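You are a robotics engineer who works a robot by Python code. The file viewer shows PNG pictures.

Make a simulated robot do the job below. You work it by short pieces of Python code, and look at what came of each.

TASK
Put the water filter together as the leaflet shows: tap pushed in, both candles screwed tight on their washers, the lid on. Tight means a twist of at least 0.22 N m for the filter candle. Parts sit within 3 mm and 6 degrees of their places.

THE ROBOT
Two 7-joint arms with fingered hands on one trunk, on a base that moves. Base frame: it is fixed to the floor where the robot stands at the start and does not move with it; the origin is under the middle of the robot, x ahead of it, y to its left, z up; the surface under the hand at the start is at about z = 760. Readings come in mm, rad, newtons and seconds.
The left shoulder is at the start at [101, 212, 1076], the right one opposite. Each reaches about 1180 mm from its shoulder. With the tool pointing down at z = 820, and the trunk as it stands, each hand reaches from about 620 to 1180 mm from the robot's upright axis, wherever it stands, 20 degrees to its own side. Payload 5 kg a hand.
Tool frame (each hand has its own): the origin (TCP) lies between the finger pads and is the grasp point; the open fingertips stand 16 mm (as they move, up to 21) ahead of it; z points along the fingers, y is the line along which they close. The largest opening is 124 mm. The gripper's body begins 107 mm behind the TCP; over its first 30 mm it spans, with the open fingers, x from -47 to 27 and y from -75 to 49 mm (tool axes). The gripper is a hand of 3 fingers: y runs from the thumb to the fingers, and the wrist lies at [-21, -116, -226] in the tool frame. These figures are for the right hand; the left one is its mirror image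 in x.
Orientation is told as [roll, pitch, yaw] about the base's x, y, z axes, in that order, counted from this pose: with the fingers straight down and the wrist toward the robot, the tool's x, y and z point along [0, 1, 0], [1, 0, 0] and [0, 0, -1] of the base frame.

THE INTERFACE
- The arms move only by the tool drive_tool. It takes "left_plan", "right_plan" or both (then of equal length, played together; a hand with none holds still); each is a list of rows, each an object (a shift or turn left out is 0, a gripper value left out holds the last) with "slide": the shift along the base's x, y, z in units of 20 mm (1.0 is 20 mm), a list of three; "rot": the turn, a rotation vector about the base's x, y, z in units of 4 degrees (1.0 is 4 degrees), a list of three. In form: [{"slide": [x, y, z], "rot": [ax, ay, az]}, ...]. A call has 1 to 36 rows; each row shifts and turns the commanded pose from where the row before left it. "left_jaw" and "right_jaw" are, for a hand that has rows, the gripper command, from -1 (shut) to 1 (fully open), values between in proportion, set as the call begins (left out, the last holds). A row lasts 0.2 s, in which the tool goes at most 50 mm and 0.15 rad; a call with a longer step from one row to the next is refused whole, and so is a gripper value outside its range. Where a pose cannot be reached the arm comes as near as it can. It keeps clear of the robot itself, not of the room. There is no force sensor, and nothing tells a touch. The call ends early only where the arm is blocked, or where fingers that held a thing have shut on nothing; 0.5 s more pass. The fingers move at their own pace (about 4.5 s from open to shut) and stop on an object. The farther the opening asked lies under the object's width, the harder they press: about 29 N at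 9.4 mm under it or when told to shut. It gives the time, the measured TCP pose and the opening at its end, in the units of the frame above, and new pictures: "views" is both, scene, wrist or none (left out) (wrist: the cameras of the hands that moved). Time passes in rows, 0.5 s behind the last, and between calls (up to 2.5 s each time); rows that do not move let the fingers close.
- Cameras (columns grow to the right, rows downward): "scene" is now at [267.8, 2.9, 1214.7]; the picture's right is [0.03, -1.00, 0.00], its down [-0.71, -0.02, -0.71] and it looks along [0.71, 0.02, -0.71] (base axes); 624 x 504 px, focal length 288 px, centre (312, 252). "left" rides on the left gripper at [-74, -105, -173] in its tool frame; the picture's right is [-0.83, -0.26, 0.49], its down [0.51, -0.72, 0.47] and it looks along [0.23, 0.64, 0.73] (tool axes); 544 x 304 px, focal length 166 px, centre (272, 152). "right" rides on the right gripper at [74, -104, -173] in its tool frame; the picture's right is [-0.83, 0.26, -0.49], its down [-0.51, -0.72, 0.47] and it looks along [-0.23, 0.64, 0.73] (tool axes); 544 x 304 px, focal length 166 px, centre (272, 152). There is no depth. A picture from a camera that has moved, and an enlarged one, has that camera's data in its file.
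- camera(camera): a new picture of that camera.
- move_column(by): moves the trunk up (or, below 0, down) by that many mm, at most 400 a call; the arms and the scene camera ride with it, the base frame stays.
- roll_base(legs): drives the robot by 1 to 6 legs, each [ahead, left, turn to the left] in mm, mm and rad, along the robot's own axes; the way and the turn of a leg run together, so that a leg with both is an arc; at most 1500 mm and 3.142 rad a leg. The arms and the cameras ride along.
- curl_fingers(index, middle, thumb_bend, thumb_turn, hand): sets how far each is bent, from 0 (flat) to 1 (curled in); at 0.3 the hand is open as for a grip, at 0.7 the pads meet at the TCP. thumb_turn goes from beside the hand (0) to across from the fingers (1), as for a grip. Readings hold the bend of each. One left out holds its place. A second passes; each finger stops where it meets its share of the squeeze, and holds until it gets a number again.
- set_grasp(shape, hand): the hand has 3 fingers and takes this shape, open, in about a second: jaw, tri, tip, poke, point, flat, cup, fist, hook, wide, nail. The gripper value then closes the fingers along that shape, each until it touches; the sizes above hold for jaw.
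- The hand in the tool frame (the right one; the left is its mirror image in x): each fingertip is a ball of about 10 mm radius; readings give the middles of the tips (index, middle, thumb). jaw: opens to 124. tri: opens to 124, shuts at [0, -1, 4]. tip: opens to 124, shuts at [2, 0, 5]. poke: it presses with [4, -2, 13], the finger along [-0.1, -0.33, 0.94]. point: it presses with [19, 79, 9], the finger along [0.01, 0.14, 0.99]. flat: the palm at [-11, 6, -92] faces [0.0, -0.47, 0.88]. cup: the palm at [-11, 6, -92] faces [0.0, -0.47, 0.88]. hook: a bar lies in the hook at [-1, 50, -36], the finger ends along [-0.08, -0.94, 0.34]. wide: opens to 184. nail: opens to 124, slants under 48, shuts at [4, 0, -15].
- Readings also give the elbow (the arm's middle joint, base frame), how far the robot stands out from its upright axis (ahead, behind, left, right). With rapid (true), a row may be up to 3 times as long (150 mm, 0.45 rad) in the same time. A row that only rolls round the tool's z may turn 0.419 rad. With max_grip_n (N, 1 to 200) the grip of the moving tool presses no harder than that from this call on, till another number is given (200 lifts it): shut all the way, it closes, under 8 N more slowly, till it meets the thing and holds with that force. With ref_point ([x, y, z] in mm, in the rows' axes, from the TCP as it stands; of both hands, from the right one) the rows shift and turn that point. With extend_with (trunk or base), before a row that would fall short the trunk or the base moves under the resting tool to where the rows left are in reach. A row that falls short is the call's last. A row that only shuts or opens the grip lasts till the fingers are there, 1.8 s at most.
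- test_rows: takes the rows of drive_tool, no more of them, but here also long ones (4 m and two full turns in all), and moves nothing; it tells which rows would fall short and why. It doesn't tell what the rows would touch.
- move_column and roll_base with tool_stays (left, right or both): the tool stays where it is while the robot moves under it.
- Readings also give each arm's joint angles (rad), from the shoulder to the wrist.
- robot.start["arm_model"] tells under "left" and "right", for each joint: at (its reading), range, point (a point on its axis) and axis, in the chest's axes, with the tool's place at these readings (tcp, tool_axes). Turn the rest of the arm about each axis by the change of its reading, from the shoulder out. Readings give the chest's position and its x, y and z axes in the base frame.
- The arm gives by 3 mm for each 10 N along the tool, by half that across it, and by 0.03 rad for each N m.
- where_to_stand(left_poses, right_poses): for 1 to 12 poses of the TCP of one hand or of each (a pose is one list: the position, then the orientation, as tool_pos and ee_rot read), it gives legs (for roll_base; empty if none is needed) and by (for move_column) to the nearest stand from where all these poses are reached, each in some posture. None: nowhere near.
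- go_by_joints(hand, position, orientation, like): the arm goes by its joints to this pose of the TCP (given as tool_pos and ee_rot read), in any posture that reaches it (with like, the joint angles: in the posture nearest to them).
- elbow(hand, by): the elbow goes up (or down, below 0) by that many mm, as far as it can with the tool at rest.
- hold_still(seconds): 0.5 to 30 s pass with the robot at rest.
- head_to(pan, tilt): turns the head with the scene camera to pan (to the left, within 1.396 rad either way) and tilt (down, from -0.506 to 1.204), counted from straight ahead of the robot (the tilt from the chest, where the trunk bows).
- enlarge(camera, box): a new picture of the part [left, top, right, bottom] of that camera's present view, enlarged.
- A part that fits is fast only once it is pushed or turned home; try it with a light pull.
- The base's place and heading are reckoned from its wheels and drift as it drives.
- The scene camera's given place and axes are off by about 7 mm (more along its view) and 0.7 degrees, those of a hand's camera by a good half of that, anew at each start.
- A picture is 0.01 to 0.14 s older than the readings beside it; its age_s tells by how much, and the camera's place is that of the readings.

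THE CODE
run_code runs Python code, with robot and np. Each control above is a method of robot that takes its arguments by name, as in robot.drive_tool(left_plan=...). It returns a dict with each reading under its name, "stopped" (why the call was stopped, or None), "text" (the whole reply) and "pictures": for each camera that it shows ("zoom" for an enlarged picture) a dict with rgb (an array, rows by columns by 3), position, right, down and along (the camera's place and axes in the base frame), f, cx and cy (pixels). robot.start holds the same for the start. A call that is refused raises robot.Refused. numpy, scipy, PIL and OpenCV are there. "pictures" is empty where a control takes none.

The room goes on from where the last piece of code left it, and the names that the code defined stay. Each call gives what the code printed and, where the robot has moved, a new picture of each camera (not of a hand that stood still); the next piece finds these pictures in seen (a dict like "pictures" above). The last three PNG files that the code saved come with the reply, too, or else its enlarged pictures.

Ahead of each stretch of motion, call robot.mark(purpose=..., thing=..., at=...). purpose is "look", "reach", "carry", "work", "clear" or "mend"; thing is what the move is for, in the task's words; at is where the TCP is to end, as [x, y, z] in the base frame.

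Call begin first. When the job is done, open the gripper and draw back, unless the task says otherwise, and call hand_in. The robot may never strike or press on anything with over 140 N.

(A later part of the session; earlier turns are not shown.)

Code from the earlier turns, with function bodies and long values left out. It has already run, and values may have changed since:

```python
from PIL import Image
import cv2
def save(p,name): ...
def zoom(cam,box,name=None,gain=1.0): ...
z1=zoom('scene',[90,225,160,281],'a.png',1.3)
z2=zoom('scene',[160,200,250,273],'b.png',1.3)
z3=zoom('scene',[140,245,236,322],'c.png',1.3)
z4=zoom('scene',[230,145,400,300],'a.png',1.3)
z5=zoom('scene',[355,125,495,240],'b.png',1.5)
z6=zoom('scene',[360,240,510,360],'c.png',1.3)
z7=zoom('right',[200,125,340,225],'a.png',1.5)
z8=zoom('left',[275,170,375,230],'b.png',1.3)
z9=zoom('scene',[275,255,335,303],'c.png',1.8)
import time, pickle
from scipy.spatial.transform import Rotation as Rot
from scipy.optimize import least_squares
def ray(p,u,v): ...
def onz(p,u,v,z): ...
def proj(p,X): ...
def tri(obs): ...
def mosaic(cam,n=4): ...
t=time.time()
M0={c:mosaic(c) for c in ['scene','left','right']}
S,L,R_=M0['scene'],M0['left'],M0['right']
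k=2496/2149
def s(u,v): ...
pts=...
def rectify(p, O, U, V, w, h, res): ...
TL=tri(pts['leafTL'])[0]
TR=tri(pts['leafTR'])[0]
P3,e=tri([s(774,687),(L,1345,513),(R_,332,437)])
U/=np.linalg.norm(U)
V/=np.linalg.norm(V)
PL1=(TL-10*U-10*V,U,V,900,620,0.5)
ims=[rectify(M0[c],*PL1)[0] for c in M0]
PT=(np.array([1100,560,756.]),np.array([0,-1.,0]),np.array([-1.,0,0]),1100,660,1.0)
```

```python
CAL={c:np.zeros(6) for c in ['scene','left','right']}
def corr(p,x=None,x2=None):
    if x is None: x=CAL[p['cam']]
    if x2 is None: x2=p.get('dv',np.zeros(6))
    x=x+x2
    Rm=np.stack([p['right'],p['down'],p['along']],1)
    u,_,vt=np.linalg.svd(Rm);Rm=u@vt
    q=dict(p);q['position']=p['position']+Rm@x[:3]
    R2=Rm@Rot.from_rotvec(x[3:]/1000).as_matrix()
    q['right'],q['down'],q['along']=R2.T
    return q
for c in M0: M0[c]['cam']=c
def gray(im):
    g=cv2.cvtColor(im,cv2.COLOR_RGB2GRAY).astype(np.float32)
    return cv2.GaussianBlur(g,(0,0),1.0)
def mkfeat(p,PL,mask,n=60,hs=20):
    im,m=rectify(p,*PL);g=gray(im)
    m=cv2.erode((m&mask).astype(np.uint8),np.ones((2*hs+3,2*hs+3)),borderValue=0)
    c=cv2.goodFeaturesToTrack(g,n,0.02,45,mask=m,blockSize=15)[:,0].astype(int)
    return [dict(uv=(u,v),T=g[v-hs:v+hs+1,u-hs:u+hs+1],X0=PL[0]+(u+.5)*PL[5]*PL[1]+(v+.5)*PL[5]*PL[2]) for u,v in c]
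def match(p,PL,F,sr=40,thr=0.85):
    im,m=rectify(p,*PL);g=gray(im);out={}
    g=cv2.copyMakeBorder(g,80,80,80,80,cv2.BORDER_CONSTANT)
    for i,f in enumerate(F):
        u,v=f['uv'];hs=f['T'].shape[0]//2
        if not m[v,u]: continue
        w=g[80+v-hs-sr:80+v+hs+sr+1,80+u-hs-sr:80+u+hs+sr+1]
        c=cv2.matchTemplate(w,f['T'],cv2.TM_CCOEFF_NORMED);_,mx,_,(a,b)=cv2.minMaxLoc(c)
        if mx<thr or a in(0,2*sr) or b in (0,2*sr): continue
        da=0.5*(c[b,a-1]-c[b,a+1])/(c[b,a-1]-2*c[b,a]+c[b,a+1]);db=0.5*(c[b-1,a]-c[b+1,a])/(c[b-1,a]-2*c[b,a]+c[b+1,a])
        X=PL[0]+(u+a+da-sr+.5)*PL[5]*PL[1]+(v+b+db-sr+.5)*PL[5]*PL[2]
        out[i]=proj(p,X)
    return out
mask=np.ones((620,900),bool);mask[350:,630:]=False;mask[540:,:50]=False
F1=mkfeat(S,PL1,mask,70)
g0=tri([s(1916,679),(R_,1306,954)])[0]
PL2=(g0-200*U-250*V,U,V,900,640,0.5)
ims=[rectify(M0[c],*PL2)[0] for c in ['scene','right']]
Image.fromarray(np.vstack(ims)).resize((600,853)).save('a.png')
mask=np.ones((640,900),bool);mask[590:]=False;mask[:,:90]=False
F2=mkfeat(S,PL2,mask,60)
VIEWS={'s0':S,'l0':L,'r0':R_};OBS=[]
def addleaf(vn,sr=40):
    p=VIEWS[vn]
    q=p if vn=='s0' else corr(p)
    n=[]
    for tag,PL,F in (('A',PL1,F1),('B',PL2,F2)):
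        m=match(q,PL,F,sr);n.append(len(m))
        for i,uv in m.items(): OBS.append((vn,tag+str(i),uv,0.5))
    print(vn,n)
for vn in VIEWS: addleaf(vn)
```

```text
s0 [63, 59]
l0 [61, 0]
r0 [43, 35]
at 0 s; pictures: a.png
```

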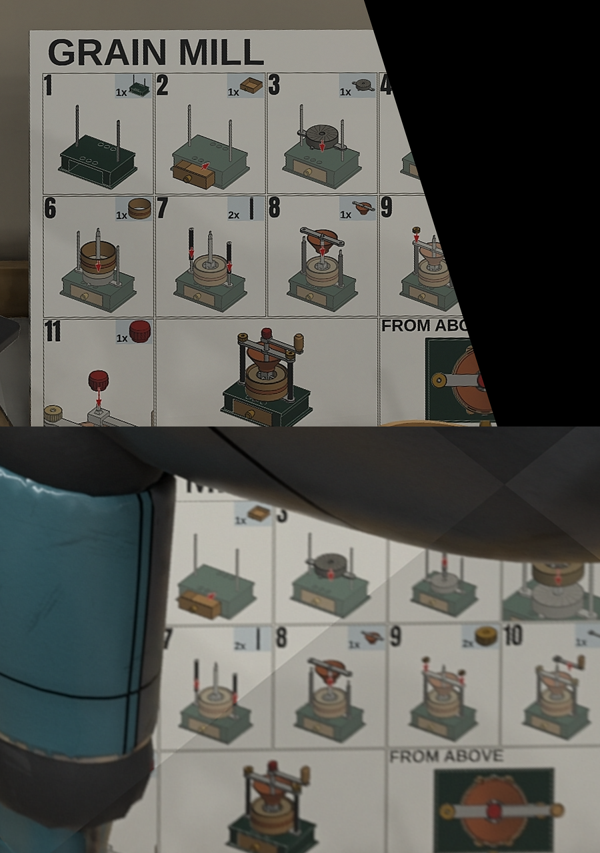

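```python
from scipy.ndimage import map_coordinates
def edgepts(p,clicks,hw=3,n=8,closed=False,sign=0):
    c=np.array(clicks,np.float32)
    (cx,cy),(A,B),an=cv2.fitEllipseDirect(c);an=np.radians(an);A/=2;B/=2
    Rm=np.array([[np.cos(an),-np.sin(an)],[np.sin(an),np.cos(an)]])
    q=(c-[cx,cy])@Rm;t=np.arctan2(q[:,1]/B,q[:,0]/A)
    if closed:t=np.append(t,t[0])
    t=np.unwrap(t)
    ts=np.concatenate([np.linspace(t[i],t[i+1],n,endpoint=False) for i in range(len(t)-1)])
    P=np.stack([A*np.cos(ts),B*np.sin(ts)],1)@Rm.T+[cx,cy]
    N=np.stack([np.cos(ts)/A,np.sin(ts)/B],1)@Rm.T;N/=np.linalg.norm(N,axis=1)[:,None]
    return snap(p,P,N,hw,sign)
def snap(p,P,N,hw=3,sign=0,keep=False):
    if 'blur' not in p: p['blur']=cv2.GaussianBlur(p['rgb'].astype(np.float32),(0,0),0.8)
    ss=np.arange(-hw-.5,hw+.51,0.125)
    Q=P[:,None]+ss[None,:,None]*N[:,None]-0.5
    v=np.stack([map_coordinates(p['blur'][...,i],[Q[...,1],Q[...,0]],order=1) for i in range(3)],-1)
    d=v[:,8:]-v[:,:-8]
    g=np.linalg.norm(d,axis=-1) if sign==0 else sign*d.sum(-1)
    j=g.argmax(1);ok=(j>0)&(j<g.shape[1]-1)&(g.max(1)>3)
    E=P+ss[4:-4][j][:,None]*N
    return (E,ok) if keep else E[ok]
def circ(c,r,n=200,ax=None):
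    t=np.linspace(0,2*np.pi,n)
    if ax is None: e1,e2=np.array([1.,0,0]),np.array([0,1.,0])
    else:
        ax=np.array(ax,float)/np.linalg.norm(ax);e1=np.cross(ax,[0,0,1.] if abs(ax[2])<.9 else [1.,0,0]);e1/=np.linalg.norm(e1);e2=np.cross(ax,e1)
    return np.array(c)+r*(np.cos(t)[:,None]*e1+np.sin(t)[:,None]*e2)
def rays(p,E):
    return p['along']+np.outer((E[:,0]-p['cx'])/p['f'],p['right'])+np.outer((E[:,1]-p['cy'])/p['f'],p['down'])
def circres(p,E,c,r,ax=np.array([0,0,1.])):
    d=rays(p,E);o=p['position'];c=np.array(c)
    X=o+d*(((c-o)@ax)/(d@ax))[:,None]
    w=X-c;w/=np.linalg.norm(w,axis=1)[:,None]
    a=proj(p,c+r*w);b=proj(p,c+r*w+0.1*np.cross(ax,w));t=b-a;t/=np.linalg.norm(t,axis=1)[:,None]
    return (E-a)[:,0]*t[:,1]-(E-a)[:,1]*t[:,0]
def show(p,box=None,curves=(),pts2=(),sc=1,name='a.png',gain=1.3):
    H,W=p['rgb'].shape[:2]
    if box is None: box=(0,0,W,H)
    l,t,r,b=[int(v) for v in box];l=max(l,0);t=max(t,0)
    im=np.clip(p['rgb'][t:b,l:r].astype(float)*gain,0,255).astype(np.uint8)
    im=cv2.resize(im,None,fx=sc,fy=sc,interpolation=cv2.INTER_CUBIC)
    cols=[(0,255,0),(255,0,255),(0,255,255),(255,255,0),(255,0,0)]
    for i,C in enumerate(curves):
        q=((proj(p,np.atleast_2d(C))-[l,t])*sc-.5)
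        if len(q)==1: cv2.circle(im,tuple((q[0]*16).astype(int)),40,cols[i%5],1,cv2.LINE_AA,4)
        else: cv2.polylines(im,[(q*16).astype(np.int32)],False,cols[i%5],1,cv2.LINE_AA,4)
    for E in pts2:
        for e in E: cv2.circle(im,tuple((((e-[l,t])*sc-.5)*16).astype(int)),16,(255,0,0),-1,cv2.LINE_AA,4)
    if name: Image.fromarray(im).save(name)
    return im
K=lambda a:np.array(a)*k
COBS=[]
COBS.append(('s0','crock',edgepts(S,K([(859,662),(880,610),(950,563),(1080,542),(1200,563),(1275,612),(1297,665),(1270,722),(1200,765),(1080,785),(960,765),(885,718)]),closed=True)))
COBS.append(('l0','crock',edgepts(L,[(2170,82),(2050,84),(1900,114),(1750,176),(1660,245),(1625,320),(1650,392),(1750,455),(1900,486),(2050,488),(2170,473)])))
COBS.append(('r0','crock',edgepts(R_,[(5,690),(150,587),(300,530),(450,517),(600,545),(710,625),(746,735),(705,865),(600,970),(450,1052),(300,1087),(130,1083),(10,1035)])))
COBS.append(('s0','pot',edgepts(S,K([(1283,520),(1310,484),(1420,463),(1540,483),(1610,520),(1635,565),(1605,605),(1510,621),(1400,605),(1310,565)]),closed=True)))
COBS.append(('r0','pot',edgepts(R_,[(1155,660),(1100,597),(1040,566),(940,573),(895,620),(882,690),(905,775),(960,835),(1040,867)])))
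COBS.append(('s0','lid',edgepts(S,K([(1284,985),(1320,900),(1440,862),(1570,895),(1670,980),(1718,1090),(1680,1165),(1560,1198),(1430,1165),(1320,1075)]),closed=True)))
COBS.append(('r0','lid',edgepts(R_,[(522,1210),(580,1105),(680,1008),(800,962),(900,1000),(950,1075),(961,1150),(950,1210)])))
COBS.append(('s0','w1',edgepts(S,K([(643,860),(655,840),(685,831),(706,838),(711,850),(700,868),(668,878),(649,872)]),closed=True,hw=2,n=3)))
COBS.append(('l0','w1',edgepts(L,[(1425,700),(1435,680),(1460,672),(1486,681),(1497,702),(1487,722),(1460,730),(1436,721)],closed=True,hw=2,n=3)))
COBS.append(('s0','w2',edgepts(S,K([(689,767),(700,751),(726,744),(746,750),(751,761),(740,776),(713,784),(695,778)]),closed=True,hw=2,n=3)))
COBS.append(('l0','w2',edgepts(L,[(1356,604),(1365,587),(1386,579),(1408,585),(1416,602),(1408,620),(1386,628),(1364,622)],closed=True,hw=2,n=3)))
COBS.append(('r0','w2',edgepts(R_,[(82,517),(102,493),(148,482),(190,490),(207,511),(188,534),(142,545),(100,538)],closed=True,hw=2,n=3)))
show(S,(700,500,2050,1420),pts2=[E for v,n,E in COBS if v=='s0'],name='a.png',gain=1.1)
CIRC={'crock':np.array([730,10,915,116.]),'pot':np.array([920,-230,900,112.]),'lid':np.array([625,-224,765,115.]),'w1':np.array([715,270,773,23.]),'w2':np.array([811,271,773,23.])}
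for n in ['tabcorner','bFL','bNR','c1top','c2top']:
    for p,u,v in pts[n]: OBS.append(({'scene':'s0','left':'l0','right':'r0'}[p['cam']],n,np.array([u,v]),1.5))
OBS.append(('r0','bFL',np.array([181,445.]),1.5))
EXTRA=[]
def BA(verbose=True):
    cams=list(CAL);vs=list(VIEWS);cs=list(CIRC)
    names=sorted({o[1] for o in OBS});cnt={n:sum(o[1]==n for o in OBS) for n in names};names=[n for n in names if cnt[n]>1];ix={n:i for i,n in enumerate(names)}
    per={v:[o for o in OBS if o[0]==v and o[1] in ix] for v in vs}
    per={v:(np.array([ix[o[1]] for o in l]),np.array([o[2] for o in l]),np.array([o[3] for o in l])) for v,l in per.items() if l}
    x0=np.concatenate([CAL[c] for c in cams]+[VIEWS[v].get('dv',np.zeros(6)) for v in vs]+[CIRC[c] for c in cs])
    sig=np.concatenate([[4,4,7,8,8,8],[2.5,2.5,4,4.5,4.5,4.5],[2.5,2.5,4,4.5,4.5,4.5]]+[[.3,.3,.3,1,1,1]]*len(vs))
    st={}
    def f(x):
        cal={c:x[6*i:6*i+6] for i,c in enumerate(cams)}
        Q={v:corr(VIEWS[v],cal[VIEWS[v]['cam']],x[18+6*i:24+6*i]) for i,v in enumerate(vs)}
        C={c:x[len(sig)+4*i:len(sig)+4*i+4] for i,c in enumerate(cs)}
        X=None
        for it in range(2):
            A=np.zeros((len(names),3,3));b=np.zeros((len(names),3))
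            for v,(I,E,sg) in per.items():
                q=Q[v];w=np.ones(len(I))*600 if X is None else (X[I]-q['position'])@q['along']
                for axn,j,cc in (('right',0,'cx'),('down',1,'cy')):
                    a=(q[axn]*q['f']-np.outer(E[:,j]-q[cc],q['along']))/(w*sg)[:,None]
                    A[I]+=a[:,:,None]*a[:,None,:];b[I]+=a*(a@q['position'])[:,None]
            X=np.linalg.solve(A,b[...,None])[...,0]
        r={v:((proj(Q[v],X[I])-E)/sg[:,None]).ravel() for v,(I,E,sg) in per.items()}
        for v,n,E in COBS: r[v+n]=circres(Q[v],E,C[n][:3],C[n][3])/1.5
        P=dict(zip(names,X))
        for i,e in enumerate(EXTRA): r['x%d'%i]=np.atleast_1d(e(Q,C,P))
        st.update(r=r,P=P,C=C,cal=cal)
        rr=np.concatenate(list(r.values()));rr=np.sign(rr)*np.sqrt(4*np.log1p(rr**2/4))
        return np.concatenate([rr,x[:len(sig)]/sig])
    so=least_squares(f,x0,method='lm');f(so.x)
    sd=np.sqrt(np.diag(np.linalg.inv(so.jac.T@so.jac)))
    for i,c in enumerate(cams): CAL[c]=st['cal'][c].copy();print(c,CAL[c],sd[6*i:6*i+6])
    for i,v in enumerate(vs): VIEWS[v]['dv']=so.x[18+6*i:24+6*i].copy()
    for i,c in enumerate(cs): CIRC[c]=st['C'][c].copy();print(c,CIRC[c],sd[len(sig)+4*i:len(sig)+4*i+4])
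    if verbose: print({k:round(float(np.median(np.abs(v))),2) for k,v in st['r'].items()})
    return st['P']
P=BA();print({n:v for n,v in P.items() if n[0] not in 'AB'})
```

```text
scene [ 1.08 -3.25  0.25  5.57 -0.35 -3.18] [1.99 2.33 2.69 1.33 2.37 2.25]
left [-1.45 -0.03  0.9  -1.25  0.04  0.6 ] [2.14 1.94 2.66 1.94 2.   2.29]
right [-0.34  2.21  0.47 -2.08 -2.13 -0.56] [2.21 1.78 2.74 1.96 1.85 2.28]
crock [733.34  16.45 926.85 116.56] [2.61 1.83 3.4  0.8 ]
pot [ 914.16 -231.36  906.27  112.99] [3.58 3.   3.53 0.8 ]
lid [ 621.94 -221.93  767.18  115.92] [2.42 2.79 4.31 0.81]
w1 [716.94 270.76 777.09  21.03] [2.63 2.11 4.26 0.2 ]
w2 [809.58 270.55 776.44  21.08] [3.04 2.18 4.28 0.2 ]
{'s0': 0.08, 'l0': 0.09, 'r0': 0.09, 's0crock': 0.19, 'l0crock': 0.12, 'r0crock': 0.17, 's0pot': 0.26, 'r0pot': 0.52, 's0lid': 0.23, 'r0lid': 0.14, 's0w1': 0.18, 'l0w1': 0.14, 's0w2': 0.13, 'l0w2': 0.15, 'r0w2': 0.17}
{'bFL': array([858.65, 308.63, 760.24]), 'bNR': array([672.88, 233.71, 760.42]), 'c1top': array([582.24, 233.77, 881.87]), 'c2top': array([825.4 , 449.36, 879.2 ]), 'tabcorner': array([560.04, 531.61, 756.95])}
at 0 s; pictures: a.png
```

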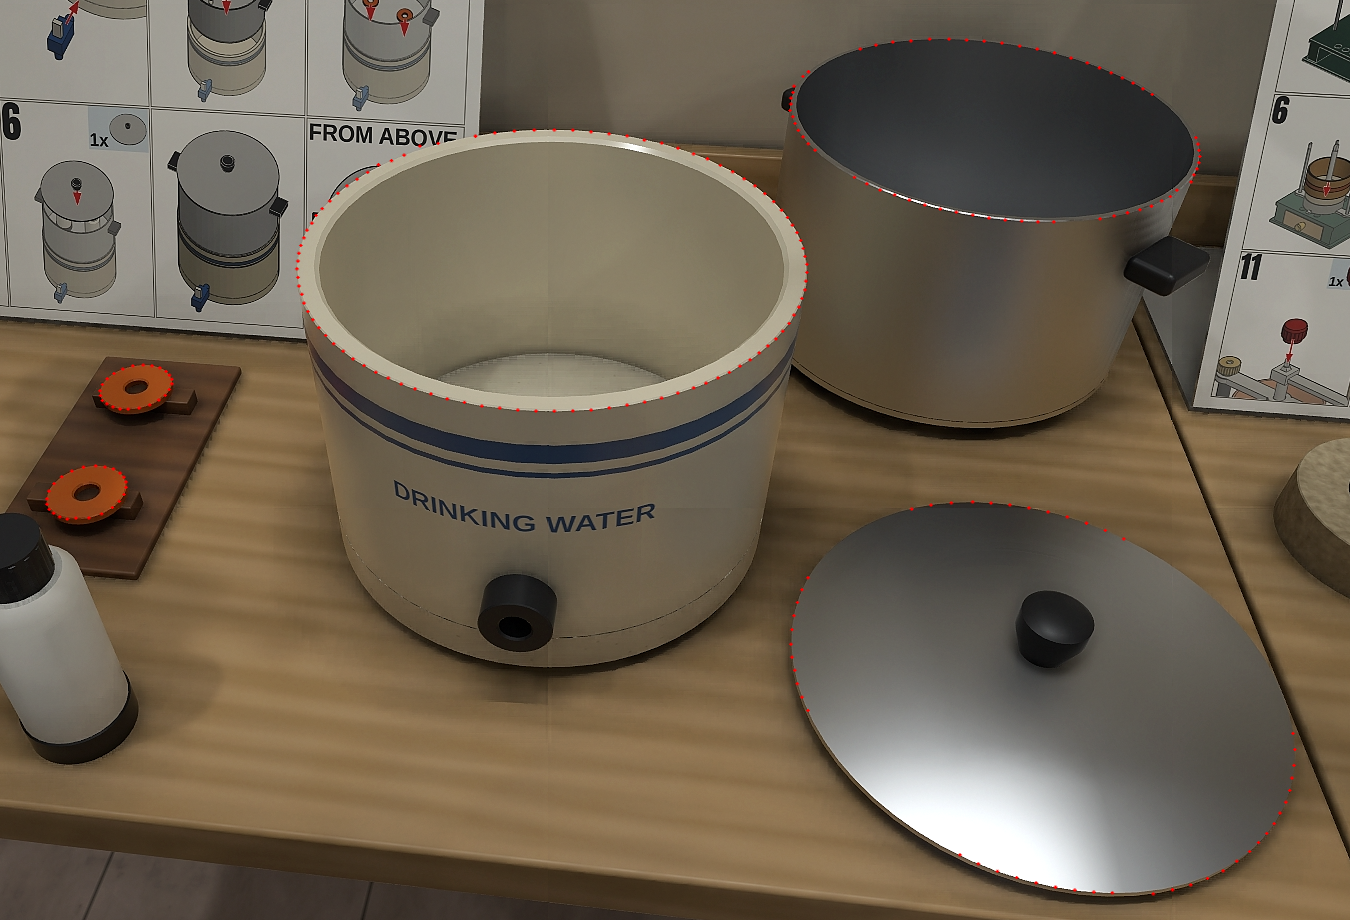

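```python
def zoom(cam,box,name=None,gain=1.0):
    r=robot.enlarge(camera=cam,box=[int(round(b)) for b in box]); p=r['pictures']['zoom'];p['cam']=cam
    if name: Image.fromarray(np.clip(p['rgb'].astype(float)*gain,0,255).astype(np.uint8)).save(name)
    return p
for z in (z1,z2,z3,z4,z5,z6,z9): z['cam']='scene'
z7['cam']='right';z8['cam']='left'
def cz(z,v): return corr(z,None,VIEWS[v]['dv'])
A_,B_=cz(z1,'s0'),cz(z8,'l0')
for n,a,b in [('plug',(153,283),(188,222)),('spout',(410,175),(222,128)),('lever',(303,388),(298,240)),('c1',(190,277),(216,222)),('c2',(222,213),(194,189)),('c3',(408,203),(257,144)),('c4',(376,266),(280,177)),('levtop',(294,370),(296,238)),('levroot',(333,289),(268,193))]:
    print(n,*tri([(A_,*a),(B_,*b)]))
Z=cz(z9,'s0');Lc=corr(L);Sc=corr(S);Rc=corr(R_)
Eo=edgepts(z9,[(203,272),(225,238),(300,222),(370,246),(398,293),(375,330),(310,345),(235,320)],closed=True,hw=3)
Ei=edgepts(z9,[(257,277),(270,258),(302,253),(332,265),(342,285),(328,304),(298,308),(268,297)],closed=True,hw=3)
zl=zoom('left',[484,130,544,170],'b.png',2.5)
show(z9,pts2=[Eo,Ei],gain=2.5)
zr=zoom('right',[10,250,100,300],'c.png',1.5)
```

```text
plug [691.27 459.8  769.86] [0.76, 0.76]
spout [733.11 418.34 767.32] [0.18, 0.18]
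lever [659.3  407.6  768.86] [0.11, 0.11]
c1 [682.59 441.92 780.42] [0.45, 0.45]
c2 [704.07 445.74 780.5 ] [0.65, 0.65]
c3 [710.96 402.72 779.5 ] [0.1, 0.1]
c4 [689.11 399.71 779.86] [0.3, 0.3]
levtop [659.33 407.17 774.87] [0.12, 0.12]
levroot [685.42 410.17 775.48] [0.45, 0.45]
at 0 s; pictures: b.png, a.png, c.png
```

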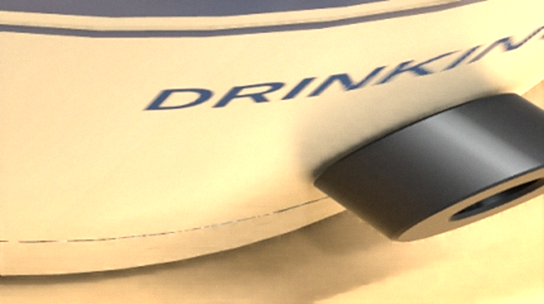

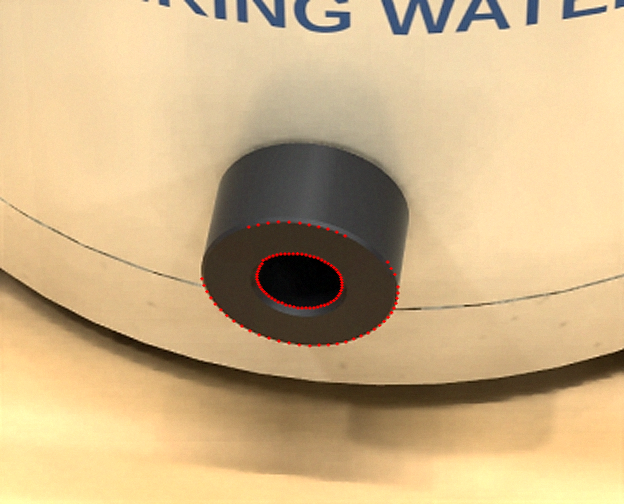

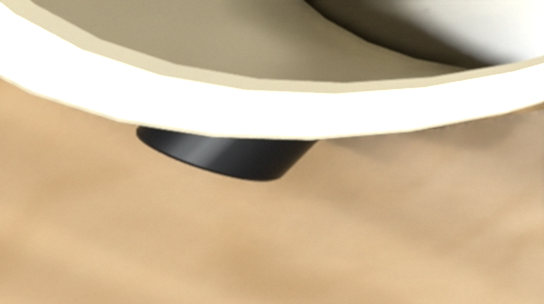

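```python
El=edgepts(zl,[(530,171),(480,183),(430,207),(400,230),(402,240),(450,235),(500,219),(535,202)],hw=3,n=4)
Er=edgepts(zr,[(138,133),(160,151),(200,169),(240,179),(270,180),(282,173)],hw=3,n=4)
def f(x):
    ax=np.array([np.cos(x[4]),np.sin(x[4]),0])
    return np.concatenate([circres(cz(z,v),E,x[:3],x[3],ax) for z,v,E in((z9,'s0',Eo),(zl,'l0',El),(zr,'r0',Er))])
so=least_squares(f,[597,27,815,17,-0.08],loss='soft_l1');print(so.x,np.degrees(so.x[4]),np.median(abs(so.fun)))
SOCK=so.x[:3].copy();d=CIRC['crock'][:2]-SOCK[:2];print(np.degrees(np.arctan2(d[1],d[0])),np.linalg.norm(d))
def box_edges(lo,hi):
    out=[]
    for i in range(3):
        j,k_=[a for a in range(3) if a!=i]
        for a in (lo,hi):
            for b in (lo,hi):
                p=np.zeros((2,3));p[:,i]=[lo[i],hi[i]];p[:,j]=a[j];p[:,k_]=b[k_];out.append(p)
    return out
def tapmodel():
    # frame: x to the plug, y to the lever, z the side; origin the body's middle
    m=box_edges([-22,-12,-12],[22,12,12])+box_edges([-16,12,-7],[-10,38,7])
    m+=[circ([22,0,0],7,40,[1,0,0]),circ([38,0,0],7,40,[1,0,0]),circ([-10,-34,0],6.5,40,[0,1,0]),circ([-10,-12,0],7,40,[0,1,0])]
    return m
def Rz(d): return Rot.from_euler('z',d,degrees=True).as_matrix()
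def Rx(d): return Rot.from_euler('x',d,degrees=True).as_matrix()
def Ry(d): return Rot.from_euler('y',d,degrees=True).as_matrix()
TAPc=np.array([696.8,422.5,768.6]);TAPR=Rz(99)
cur=[c@TAPR.T+TAPc for c in tapmodel()]
Image.fromarray(np.vstack([show(A_,(100,120,500,440),cur,sc=2,name=None),show(B_,(140,100,340,260),cur,sc=4,name=None)])).save('a.png')
zh=zoom('scene',[405,0,515,89],'b.png',2.0)
zh2=zoom('right',[235,85,375,164],'c.png',2.0)
```

```text
[598.99  27.65 814.49  16.69  -0.08] -4.4395569542973 0.7046826871742491
-4.766085000590689 134.81548648162365
at 0 s; pictures: a.png, b.png, c.png
```

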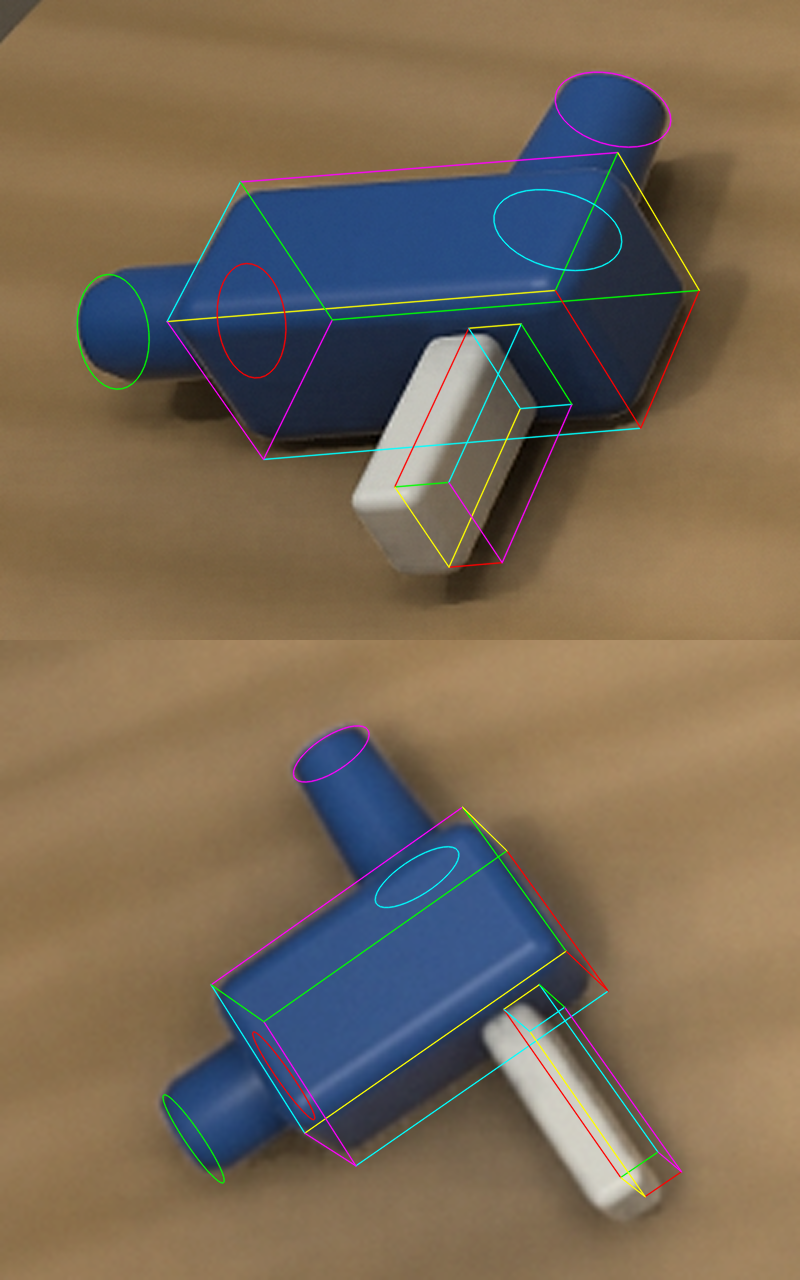

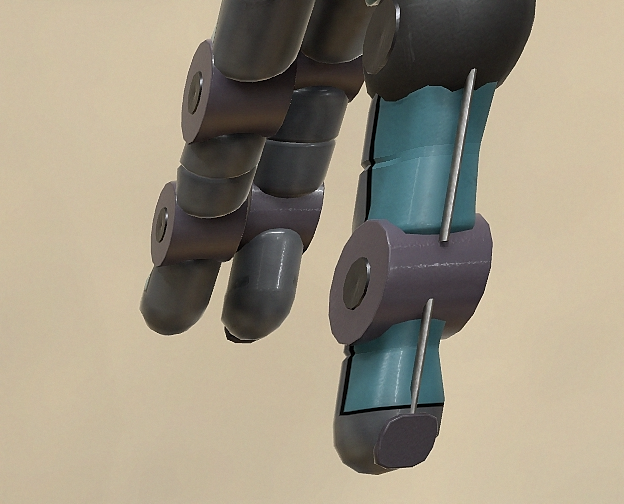

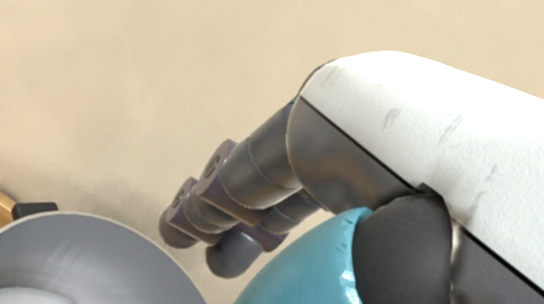

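```python
R0=np.array([[0,1,0],[1,0,0],[0,0,-1.]]).T
def toolR(rpy): return Rot.from_euler('xyz',rpy).as_matrix()@R0
def rpy(Rm): return Rot.from_matrix(Rm@R0.T).as_euler('xyz')
ST=robot.start
def pose(h,st=None):
    st=st or ST
    return np.array(st[h+'_tool_pos'],float),toolR(st[h+'_ee_rot'])
p,Rm=pose('right')
A2,B2=cz(zh,'s0'),cz(zh2,'r0')
for n,a,b in [('DIP',(161,224),(178,199)),('PIP',(194,93),(212,164)),('itip',(171,305),(180,228)),('mtip',(254,311),(229,256))]:
    X,e=tri([(A2,*a),(B2,*b)]);print(n,Rm.T@(X-p),e)
for n,a,b in [('tIP',(355,284),(1031,920)),('tMCP',(378,34),(1112,820)),('ttip',(378,432),(1020,1000))]:
    X,e=tri([(A2,*a),(Rc,*b)]);print(n,Rm.T@(X-p),e)
AM=robot.start['arm_model']
def fk(h,q,st=None,full=False):
    st=st or ST;m=AM[h];Rc_=np.array(st['chest axes']).T;pc=np.array(st['chest position'])
    Rr=Rc_.copy();t=pc.copy();ps=[];ax=[]
    for i in range(7):
        a=np.array(m['axis'][i]);pt=np.array(m['point'][i]);ps.append(Rr@pt+t);ax.append(Rr@a)
        Ri=cv2.Rodrigues(a/np.linalg.norm(a)*(q[i]-m['at'][i]))[0]
        t=t+Rr@(pt-Ri@pt);Rr=Rr@Ri
    p=Rr@np.array(m['tcp'])+t;Rt=Rr@np.array(m['tool_axes']).T
    return (p,Rt,np.array(ps),np.array(ax)) if full else (p,Rt)
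def ik(h,p,Rt,q0,st=None,it=60,center=0.02):
    rg=np.array(AM[h]['range']);q=np.array(q0,float);mid=rg.mean(1);hw=(rg[:,1]-rg[:,0])/2
    for i in range(it):
        a,b,ps,ax=fk(h,q,st,True)
        e=np.concatenate([(p-a)/300,cv2.Rodrigues(Rt@b.T)[0].ravel()])
        if np.linalg.norm(e)<1e-3 and i>3:break
        J=np.vstack([np.cross(ax,a-ps).T/300,ax.T]);free=np.ones(7)
        for _ in range(2):
            Jf=J*free;Ji=Jf.T@np.linalg.inv(Jf@Jf.T+1e-3*np.eye(6))
            dq=Ji@e+free*((np.eye(7)-Ji@Jf)@(-center*((q-mid)/hw)**5*free))
            free=free*~(((q+dq)<rg[:,0])&(q<=rg[:,0]+1e-6)|((q+dq)>rg[:,1])&(q>=rg[:,1]-1e-6))
        dq*=min(1,0.3/max(abs(dq).max(),1e-9));q=np.clip(q+dq,rg[:,0],rg[:,1])
    return q,np.linalg.norm(e[:3])*300,np.degrees(np.linalg.norm(e[3:]))
for h in ('left','right'): print(fk(h,ST[h+'_joint angles']))
print(robot.test_rows.__doc__, robot.drive_tool.__doc__)
print(robot.test_rows(left_plan=[{'slide':[2,0,-15]}]))
```

```text
DIP [ 18.99  66.96 -13.76] [0.15, 0.15]
PIP [ 21.63  58.21 -43.29] [0.13, 0.13]
itip [ 7.43 75.12  6.73] [0.58, 0.58]
mtip [-18.31  78.34   8.52] [0.58, 0.58]
tIP [ 13.23 -63.22 -22.14] [0.08, 0.08]
tMCP [ 20.16 -52.16 -63.52] [0.06, 0.06]
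ttip [  0.65 -74.05   3.61] [1.17, 1.17]
(array([ 644.41,  417.41, 1086.62]), array([[-0.,  1., -0.],
       [ 1.,  0.,  0.],
       [ 0., -0., -1.]]))
(array([ 775.74, -190.12, 1121.29]), array([[ 0.,  1., -0.],
       [ 1., -0.,  0.],
       [ 0., -0., -1.]]))
None None
{'stopped': None, 'text': 'every row is in reach\nleft fingertips at the last pose, as now bent (base frame): [[755.0, 408.0, 783.0], [755.0, 433.0, 782.0], [612.0, 417.0, 785.0]]', 'every row is in reach': '', 'left fingertips at the last pose, as now bent (base frame)': [[755.0, 408.0, 783.0], [755.0, 433.0, 782.0], [612.0, 417.0, 785.0]], 'pictures': {}}
at 0 s; pictures: scene
```

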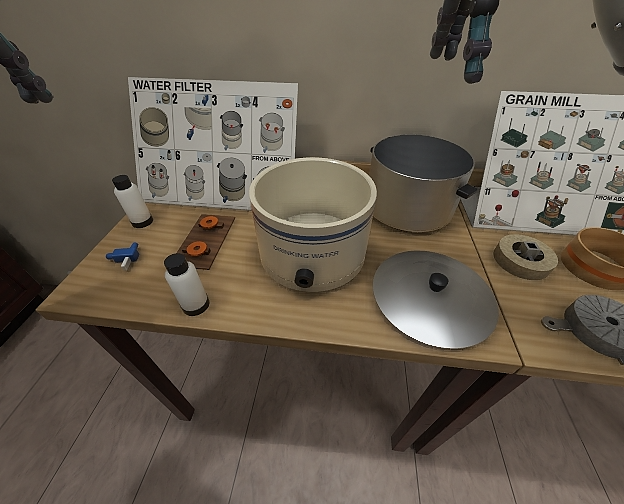

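```python
def fake(dx,dy,dz):
    st=dict(ST);st['chest position']=np.array(robot.start['chest position'])+[dx,dy,dz];return st
def interp(p0,Ra,p1,Rb,n):
    rv=Rot.from_matrix(Rb@Ra.T).as_rotvec()
    return [(p0+(p1-p0)*t,Rot.from_rotvec(rv*t).as_matrix()@Ra) for t in np.linspace(0,1,n+1)[1:]]
def follow(h,q,tgt,st,n=8):
    p0,Ra=fk(h,q,st)
    for p,Rm in interp(p0,Ra,np.array(tgt[0],float),tgt[1],n): q,e1,e2=ik(h,p,Rm,q,st)
    return q,e1,e2
th=20;ph=6
Rg=Rz(9)@Rx(th)@R0            # leaning to the tap's front end
Rg=Rot.from_rotvec(TAPR[:,0]*np.radians(-ph)).as_matrix()@Rg
a=Rz(-4.7)[:,0];TAPT=np.stack([a,[0,0,1],np.cross(a,[0,0,1])],1)
Ri=TAPT@TAPR.T@Rg
print(Rg,Ri)
pg=TAPc+TAPR@[10,0,11];pi_=SOCK-a*12+TAPT@[0,0,11]
for d in [(0,0,0),(0,0,150),(0,0,290),(130,0,200),(130,0,290)]:
    st=fake(*d);q=ST['right_joint angles'];print(d)
    for t in ((pg,Rg),(pi_,Ri)):
        q,e1,e2=follow('right',q,t,st);print('  ',q,round(e1,1),round(e2,1),fk('right',q,st,True)[2][[3,5]].ravel())
    for cy in (68,-36):
        q0,e1,e2=follow('left',ST['left_joint angles'],([733,cy,1055],R0),st);lim=[]
        for sg in (1,-1):
            q=q0
            for yw in range(0,250,10):
                q,e1,e2=ik('left',np.array([733,cy,1055.]),Rz(sg*yw)@R0,q,st)
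                if e1>1 or e2>.5: break
            lim.append((sg*yw,q))
        print('   yaw',lim)
    print('   high',follow('left',ST['left_joint angles'],([733,68,1215],Rz(60)@R0),st))
    print('   handle',follow('left',ST['left_joint angles'],([1015,-150,895],Rz(-52)@R0),st))
```

```text
[[-0.18  0.98  0.04]
 [ 0.92  0.16  0.35]
 [ 0.34  0.1  -0.93]] [[ 0.91 -0.01  0.42]
 [-0.42 -0.1   0.9 ]
 [ 0.04 -0.99 -0.1 ]]
(0, 0, 0)
   [ 1.67 -0.16 -1.24  1.52  0.33 -1.39  1.37] 0.0 0.0 [ 506.87 -103.91  843.87  575.54  315.02  971.  ]
   [ 0.79  0.14 -0.2   2.41  0.79 -1.8   2.7 ] 0.0 0.0 [ 207.85 -269.27  612.02  473.58 -165.15  951.04]
   yaw [(130, array([ 2.97,  0.11, -2.37,  1.34,  2.43, -1.91,  3.  ])), (-230, array([ 2.82,  0.27, -2.05,  1.43,  2.25, -2.01, -3.  ]))]
   yaw [(130, array([ 2.97, -0.1 , -2.43,  1.19,  2.6 , -1.91,  3.  ])), (-230, array([ 2.81,  0.07, -2.06,  1.26,  2.34, -2.01, -3.  ]))]
   high (array([ 2.94,  0.39, -1.78,  1.56,  1.66, -2.01,  2.02]), np.float64(0.004042161417919149), np.float64(0.0010944725474971338))
   handle (array([ 2.05, -0.08, -0.8 ,  0.62,  1.06, -1.24, -0.39]), np.float64(0.0035374318513484615), np.float64(0.0006782983112557829))
(0, 0, 150)
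   [ 1.48 -0.14 -1.29  1.39  0.17 -1.18  1.37] 0.0 0.0 [ 456.71 -108.95  920.85  575.54  315.02  971.  ]
   [ 0.58  0.26 -0.28  2.24  0.75 -1.41  2.52] 0.0 0.0 [ 107.59 -326.83  760.54  473.58 -165.14  951.05]
   yaw [(140, array([ 2.85,  0.04, -2.57,  1.36,  2.57, -1.68,  3.  ])), (-240, array([ 2.51,  0.33, -1.88,  1.55,  1.92, -2.01, -3.  ]))]
   yaw [(130, array([ 2.88, -0.19, -2.57,  1.3 ,  2.66, -1.64,  3.  ])), (-240, array([ 2.5 ,  0.13, -1.88,  1.37,  1.99, -2.01, -3.  ]))]
   high (array([ 2.68,  0.46, -1.7 ,  1.77,  1.5 , -2.  ,  2.22]), np.float64(0.0032261997898597548), np.float64(0.0009476333658196735))
   handle (array([ 1.9 , -0.09, -0.82,  0.57,  1.02, -1.08, -0.47]), np.float64(0.0070359765411158355), np.float64(0.0010904237110188936))
(0, 0, 290)
   [ 1.34 -0.18 -1.32  1.15  0.02 -0.94  1.39] 0.0 0.0 [ 408.25  -92.73 1017.23  575.54  315.02  971.  ]
   [ 0.51  0.34 -0.38  2.    0.79 -1.08  2.37] 0.0 0.0 [  77.32 -359.34  910.41  473.58 -165.14  951.05]
   yaw [(120, array([ 2.71,  0.  , -2.57,  1.5 ,  2.3 , -1.43,  3.  ])), (-240, array([ 2.11,  0.36, -1.61,  1.5 ,  1.56, -2.01, -3.  ]))]
   yaw [(100, array([ 2.23,  0.16, -1.79,  1.44,  1.55, -2.01,  3.  ])), (-240, array([ 2.24,  0.14, -1.8 ,  1.34,  1.74, -2.  , -2.98]))]
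   high (array([ 2.41,  0.49, -1.65,  1.86,  1.29, -2.  ,  2.32]), np.float64(0.004333112835371775), np.float64(0.0009185612542803244))
   handle (array([ 1.82, -0.15, -0.94,  0.34,  1.17, -0.86, -0.64]), np.float64(10.032295589576641), np.float64(0.22676622507519542))
(130, 0, 200)
   [ 1.36 -0.11 -1.45  1.58  0.01 -1.3   1.53] 0.0 0.0 [ 544.36 -124.46  923.35  575.54  315.02  971.01]
   [ 0.32  0.5  -0.43  2.38  0.65 -1.1   2.63] 0.0 0.0 [ 129.22 -429.14  860.99  473.58 -165.15  951.04]
   yaw [(100, array([ 2.97,  0.11, -2.42,  1.97,  2.15, -1.4 ,  3.  ])), (-240, array([ 2.39,  0.44, -1.77,  1.89,  1.93, -2.  , -2.73]))]
   yaw [(100, array([ 2.97, -0.1 , -2.38,  1.82,  2.31, -1.39,  3.  ])), (-240, array([ 2.36,  0.23, -1.73,  1.74,  1.98, -2.  , -2.66]))]
   high (array([ 2.7 ,  0.52, -1.7 ,  2.12,  1.65, -2.  ,  2.54]), np.float64(0.0039068514344306705), np.float64(0.0010867039447264664))
   handle (array([ 1.62,  0.13, -0.9 ,  1.25,  0.88, -1.19, -0.11]), np.float64(0.00044099399074257065), np.float64(0.0))
(130, 0, 290)
   [ 1.25 -0.11 -1.45  1.43 -0.1  -1.14  1.54] 0.0 0.0 [ 505.71 -122.43  982.95  575.54  315.02  971.01]
   [ 0.32  0.55 -0.52  2.2   0.66 -0.88  2.56] 0.0 0.0 [ 130.02 -444.93  959.47  473.58 -165.15  951.05]
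   yaw [(90, array([ 2.23,  0.47, -1.78,  1.98,  1.48, -2.01,  3.  ])), (-240, array([ 2.2 ,  0.44, -1.74,  1.87,  1.76, -2.  , -2.72]))]
   yaw [(80, array([ 2.24,  0.24, -1.78,  1.89,  1.47, -2.01,  3.  ])), (-240, array([ 2.18,  0.23, -1.72,  1.72,  1.81, -2.  , -2.65]))]
   high (array([ 2.52,  0.52, -1.72,  2.18,  1.5 , -2.  ,  2.62]), np.float64(0.005120201267767495), np.float64(0.0011237250544652033))
   handle (array([ 1.55,  0.11, -0.92,  1.15,  0.85, -1.07, -0.18]), np.float64(0.0004588907796660345), np.float64(0.0))
at 0 s; pictures: none, as the robot has not moved
```

```python
def upd(r,quiet=False):
    global ST
    ST={**ST,**{k:v for k,v in r.items() if k!='pictures'}}
    if not quiet: print(r['text'])
    elif r['stopped']: print('STOPPED',r['stopped'])
    return r
robot.mark(purpose='reach',thing='tap',at=[695,432,780])
r=upd(robot.move_column(by=260,tool_stays='right'),True)
r=upd(robot.set_grasp(shape='tip',hand='right'))
```

```text
clock: 5.4
left_tool_pos: [644.3, 416.9, 1347.1]
left_ee_rot: [0.001, -0.001, 0.0]
left_finger_gap: 123.5
left_shape: jaw
left_bend: [0.3, 0.3, 0.3, 0.97]
left_fingertips: [[-8.1, 70.3, 4.5], [15.6, 71.4, 5.7], [0.1, -72.2, 1.4]]
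left_joint angles: [1.333, 0.995, -0.319, 1.911, 1.115, -1.88, 0.482]
left_elbow: [288.8, 604.7, 1240.8]
right_tool_pos: [775.4, -189.2, 1121.1]
right_ee_rot: [0.0, 0.001, 0.002]
right_finger_gap: 116.2
right_shape: tip
right_bend: [0.31, 0.91, 0.3, 0.97]
right_fingertips: [[-0.1, 71.8, 2.7], [-13.4, -2.7, -52.3], [0.2, -71.8, 1.6]]
right_joint angles: [1.311, 0.705, -0.829, 1.812, 0.761, -1.564, 0.775]
right_elbow: [378.0, -500.0, 1169.7]
trunk travel left (down, up): [-525.0, 39.0]
robot x, y, heading: [-2.0, -2.7, -0.001]
stands out: [858.0, 260.0, 702.0, 598.0]
chest position: [15.7, 0.4, 1346.2]
chest axes: [[0.9644, 0.0, -0.2646], [0.0, 1.0, 0.0], [0.2646, 0.0, 0.9644]]
head pan, tilt: [0.033, 0.785]
at 6 s; pictures: scene, right, left
```

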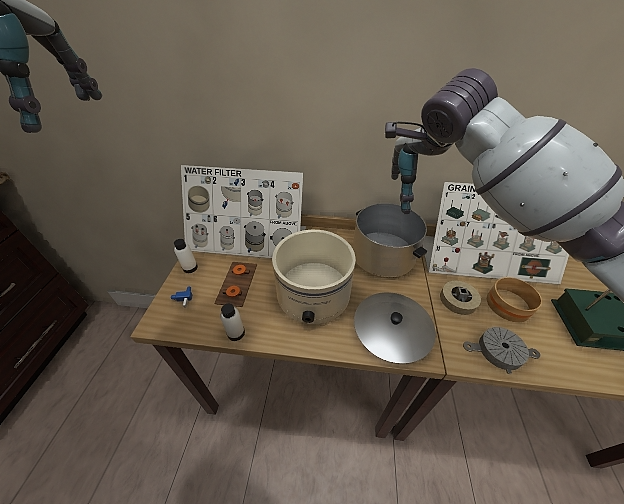

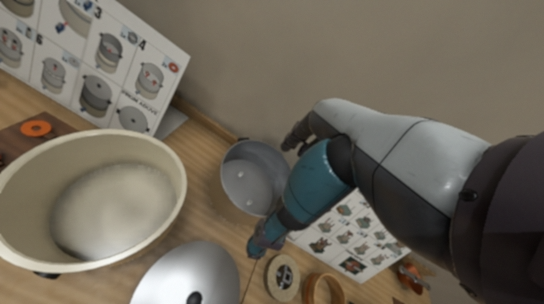

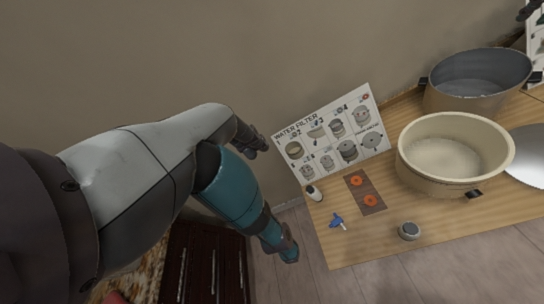

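```python
def addcirc(vn,names,hw=4):
    p=VIEWS[vn];q=corr(p);H,W=p['rgb'].shape[:2]
    for n in names:
        c=CIRC[n];C=circ(c[:3],c[3],91 if c[3]>50 else 25)
        uv=proj(q,C);t=np.roll(uv[:-1],-1,0)-np.roll(uv[:-1],1,0);uv=uv[:-1];N=np.stack([t[:,1],-t[:,0]],1);N/=np.linalg.norm(N,axis=1)[:,None]
        ok=(uv[:,0]>6)&(uv[:,0]<W-6)&(uv[:,1]>6)&(uv[:,1]<H-6)&((C[:-1]-q['position'])@q['along']>30)
        if ok.sum()>8:
            E=snap(p,uv[ok],N[ok],hw)
            if len(E)>5: COBS.append((vn,n,E))
def addview(vn,cam,circles=(),n=4):
    p=mosaic(cam,n);p['cam']=cam;p['st']=dict(ST);VIEWS[vn]=p;addleaf(vn);addcirc(vn,circles);return p
addview('s1','scene');addview('l1','left')
P=BA(False)
addcirc('s1',list(CIRC),3);addcirc('l1',['crock','w1','w2','lid'],3)
P=BA();print({n:v for n,v in P.items() if n[0] not in 'AB'});print({v:VIEWS[v]['dv'] for v in VIEWS});print(VIEWS['s1']['position'],VIEWS['s1']['along'])
CMD={h:pose(h) for h in ('left','right')}
def torows(start,poses):
    rows=[];p0,Ra=start
    for p,Rm in poses:
        rows.append({'slide':[float(v) for v in (np.array(p)-p0)/20],'rot':[float(v) for v in np.degrees(Rot.from_matrix(Rm@Ra.T).as_rotvec())/4]});p0,Ra=np.array(p,float),Rm
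    return rows
def test(h,poses): print(robot.test_rows(**{h+'_plan':torows(pose(h),poses)})['text'])
test('right',[(pg+[0,0,200],Rg),(pg,Rg),(pg+[0,0,170],Rg),(pi_+[-40,0,130],Ri),(pi_,Ri)])
q=ST['right_joint angles']
for t in ((pg,Rg),(pi_,Ri)):
    q,e1,e2=follow('right',q,t,ST);print('  ',q,round(e1,1),round(e2,1),fk('right',q,ST,True)[2][[3,5]].ravel())
```

```text
s1 [62, 46]
l1 [63, 2]
scene [ 0.94 -4.67  1.14  5.76 -1.18 -2.98] [1.88 1.73 2.57 1.03 1.94 2.07]
left [-0.76 -0.82  0.25 -1.48  1.11  0.93] [1.76 1.74 2.55 1.65 1.62 2.11]
right [-1.57  2.47 -0.24 -1.86 -3.08 -0.44] [1.72 1.76 2.54 1.83 1.66 2.2 ]
crock [731.76  16.98 929.22 115.79] [2.14 1.73 2.28 0.17]
pot [ 911.46 -229.06  908.52  112.19] [2.36 1.94 2.34 0.22]
lid [ 621.24 -219.7   770.41  115.1 ] [2.28 1.76 2.4  0.19]
w1 [715.44 269.72 780.6   20.89] [2.22 1.76 2.4  0.15]
w2 [807.34 269.47 780.06  20.94] [2.23 1.83 2.39 0.13]
scene [ 1.11 -4.62  1.11  5.49 -1.38 -3.13] [1.87 1.71 2.56 0.98 1.86 2.01]
left [-0.95 -0.86  0.27 -1.96  1.57  1.12] [1.75 1.73 2.55 1.57 1.52 2.03]
right [-1.58  2.61 -0.1  -1.9  -3.35 -0.67] [1.72 1.76 2.53 1.72 1.59 2.14]
crock [731.61  16.92 929.05 115.77] [2.13 1.72 2.27 0.16]
pot [ 911.16 -228.83  908.31  111.93] [2.32 1.92 2.32 0.2 ]
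lid [ 621.16 -219.81  770.2   115.12] [2.26 1.75 2.36 0.17]
w1 [715.32 269.73 780.29  20.87] [2.2  1.74 2.37 0.12]
w2 [807.1  269.49 779.86  20.92] [2.21 1.8  2.36 0.12]
{'s0': 0.07, 'l0': 0.1, 'r0': 0.11, 's1': 0.09, 'l1': 0.09, 's0crock': 0.17, 'l0crock': 0.15, 'r0crock': 0.15, 's0pot': 0.28, 'r0pot': 0.46, 's0lid': 0.22, 'r0lid': 0.13, 's0w1': 0.14, 'l0w1': 0.13, 's0w2': 0.13, 'l0w2': 0.12, 'r0w2': 0.17, 's1crock': 0.09, 's1pot': 0.33, 's1lid': 0.14, 's1w1': 0.09, 's1w2': 0.12, 'l1crock': 0.14, 'l1w1': 0.15, 'l1w2': 0.13, 'l1lid': 0.13}
{'bFL': array([855.78, 307.31, 763.8 ]), 'bNR': array([671.41, 232.89, 763.83]), 'c1top': array([581.53, 232.93, 884.33]), 'c2top': array([823.07, 447.2 , 881.88]), 'tabcorner': array([559.44, 529.22, 760.27])}
{'s0': array([ 0.  , -0.01,  0.02, -0.17, -0.07,  0.09]), 'l0': array([ 0.11, -0.06, -0.04, -0.06, -0.15,  0.31]), 'r0': array([-0.02,  0.04, -0.  , -0.09, -0.17, -0.03]), 's1': array([ 0.  , -0.01, -0.02,  0.26,  0.05, -0.14]), 'l1': array([-0.13,  0.05,  0.04, -0.04,  0.23, -0.25])}
[ 163.5    2.9 1502.4] [ 0.71  0.02 -0.71]
every row is in reach
right fingertips at the last pose, as now bent (base frame): [[587.0, 12.0, 744.0], [551.0, -29.0, 824.0], [588.0, 26.0, 886.0]]
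   [ 1.03 -0.23 -1.22  1.01  0.1  -0.87  1.27] 0.0 0.0 [ 361.82  -70.19 1019.26  575.53  315.02  971.01]
   [ 0.25  0.23 -0.29  1.92  0.79 -1.22  2.31] 0.0 0.0 [  61.99 -309.13  871.98  473.58 -165.14  951.05]
at 13 s; pictures: scene, 103_zoom.png, 104_zoom.png, 105_zoom.png
```

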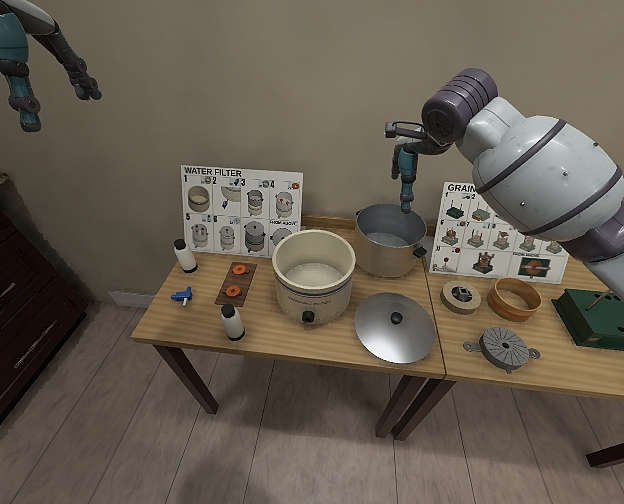

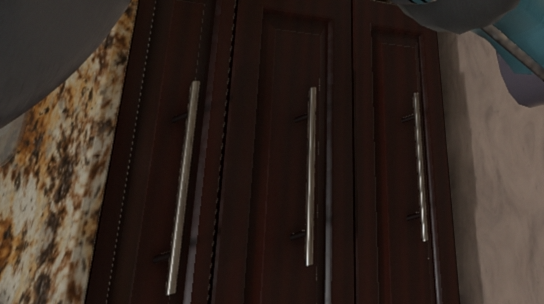

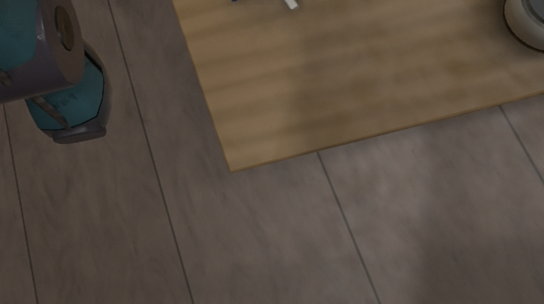

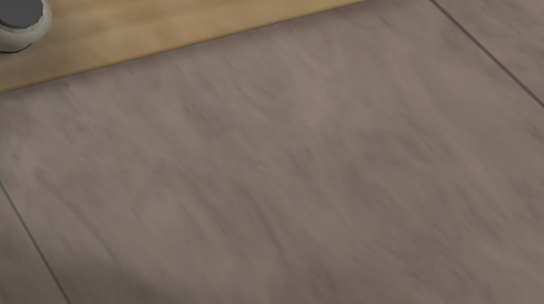

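```python
from scipy.spatial.transform import Slerp
def path(start,wps,v=40,w=0.12,blend=60,nmin=2):
    P=[np.array(start[0],float)]+[np.array(a,float) for a,b in wps];Rs=[start[1]]+[b for a,b in wps]
    d=[max(np.linalg.norm(P[i+1]-P[i])/v,Rot.from_matrix(Rs[i+1]@Rs[i].T).magnitude()/w,1e-3) for i in range(len(wps))]
    T=np.concatenate([[0],np.cumsum(d)]);sl=Slerp(T,Rot.from_matrix(np.array(Rs)));P=np.array(P)
    lin=lambda t:np.array([np.interp(t,T,P[:,j]) for j in range(3)])
    def at(t):
        for i in range(1,len(T)-1):
            b=min(blend/v,d[i-1]/2,d[i]/2)
            if abs(t-T[i])<b:
                u=(t-T[i]+b)/(2*b);return (1-u)**2*lin(T[i]-b)+2*u*(1-u)*P[i]+u*u*lin(T[i]+b)
        return lin(t)
    n=nmin
    while True:
        sp=np.minimum(1,np.minimum(np.arange(1,n+1),np.arange(n,0,-1))/3)
        if sp.sum()>=T[-1]:break
        n+=1
    ts=np.minimum(np.cumsum(sp)/sp.sum()*T[-1],T[-1])
    return [(at(t),sl(t).as_matrix()) for t in ts]
def brief(h):
    print(h,ST[h+'_tool_pos'],np.degrees(ST[h+'_ee_rot']),'gap',ST[h+'_finger_gap'],'tips',ST[h+'_fingertips'],'q',ST[h+'_joint angles'],'elb',ST[h+'_elbow'],'chest',ST['chest position'],'t',ST['clock'])
def go(h,wps,jaw=None,v=40,w=0.12,blend=60,nmin=2,start=None,**kw):
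    s0=start or pose(h);ps=path(s0,wps,v,w,blend,nmin);rows=torows(s0,ps)
    if jaw is not None: kw[h+'_jaw']=jaw
    for i in range(0,len(rows),36):
        r=upd(robot.drive_tool(**{h+'_plan':rows[i:i+36]},**kw),True)
        if r['stopped']: break
    p,Rm=pose(h);print(len(rows),'rows; off',p-ps[-1][0],np.degrees(Rot.from_matrix(Rm@ps[-1][1].T).as_rotvec()));brief(h)
    ex=[l for l in r['text'].split('\n') if l.split(':')[0] not in robot.start]
    if ex: print(ex)
    return r
def blank(): Image.new('RGB',(8,8)).save('a.png')
TAPc=np.array([695.4,420.3,771.8])
pg=TAPc+TAPR@[10,0,2]-Rg@[1,0,8]
r=go('right',[(np.array([710,330,1030.]),Rg),(pg-Rg[:,2]*55,Rg)],jaw=-0.15,v=45,blend=150)
```

```text
19 rows; off [-2.38 -0.5  -1.14] [-0.07  0.03 -0.35]
right [688.9, 406.5, 831.2] [19.94 -5.96  8.65] gap 53.2 tips [[0.0, 36.9, 4.8], [-13.3, -4.1, -56.2], [-0.1, -37.8, 4.3]] q [1.26, -0.101, -1.51, 1.206, 0.307, -0.953, 1.524] elb [433.8, -125.7, 1082.4] chest [15.9, 0.4, 1346.1] t 19.1
["right joints allow a turn about the tool's z of: [1.047, -1.92]"]
at 19 s; pictures: scene, right
```

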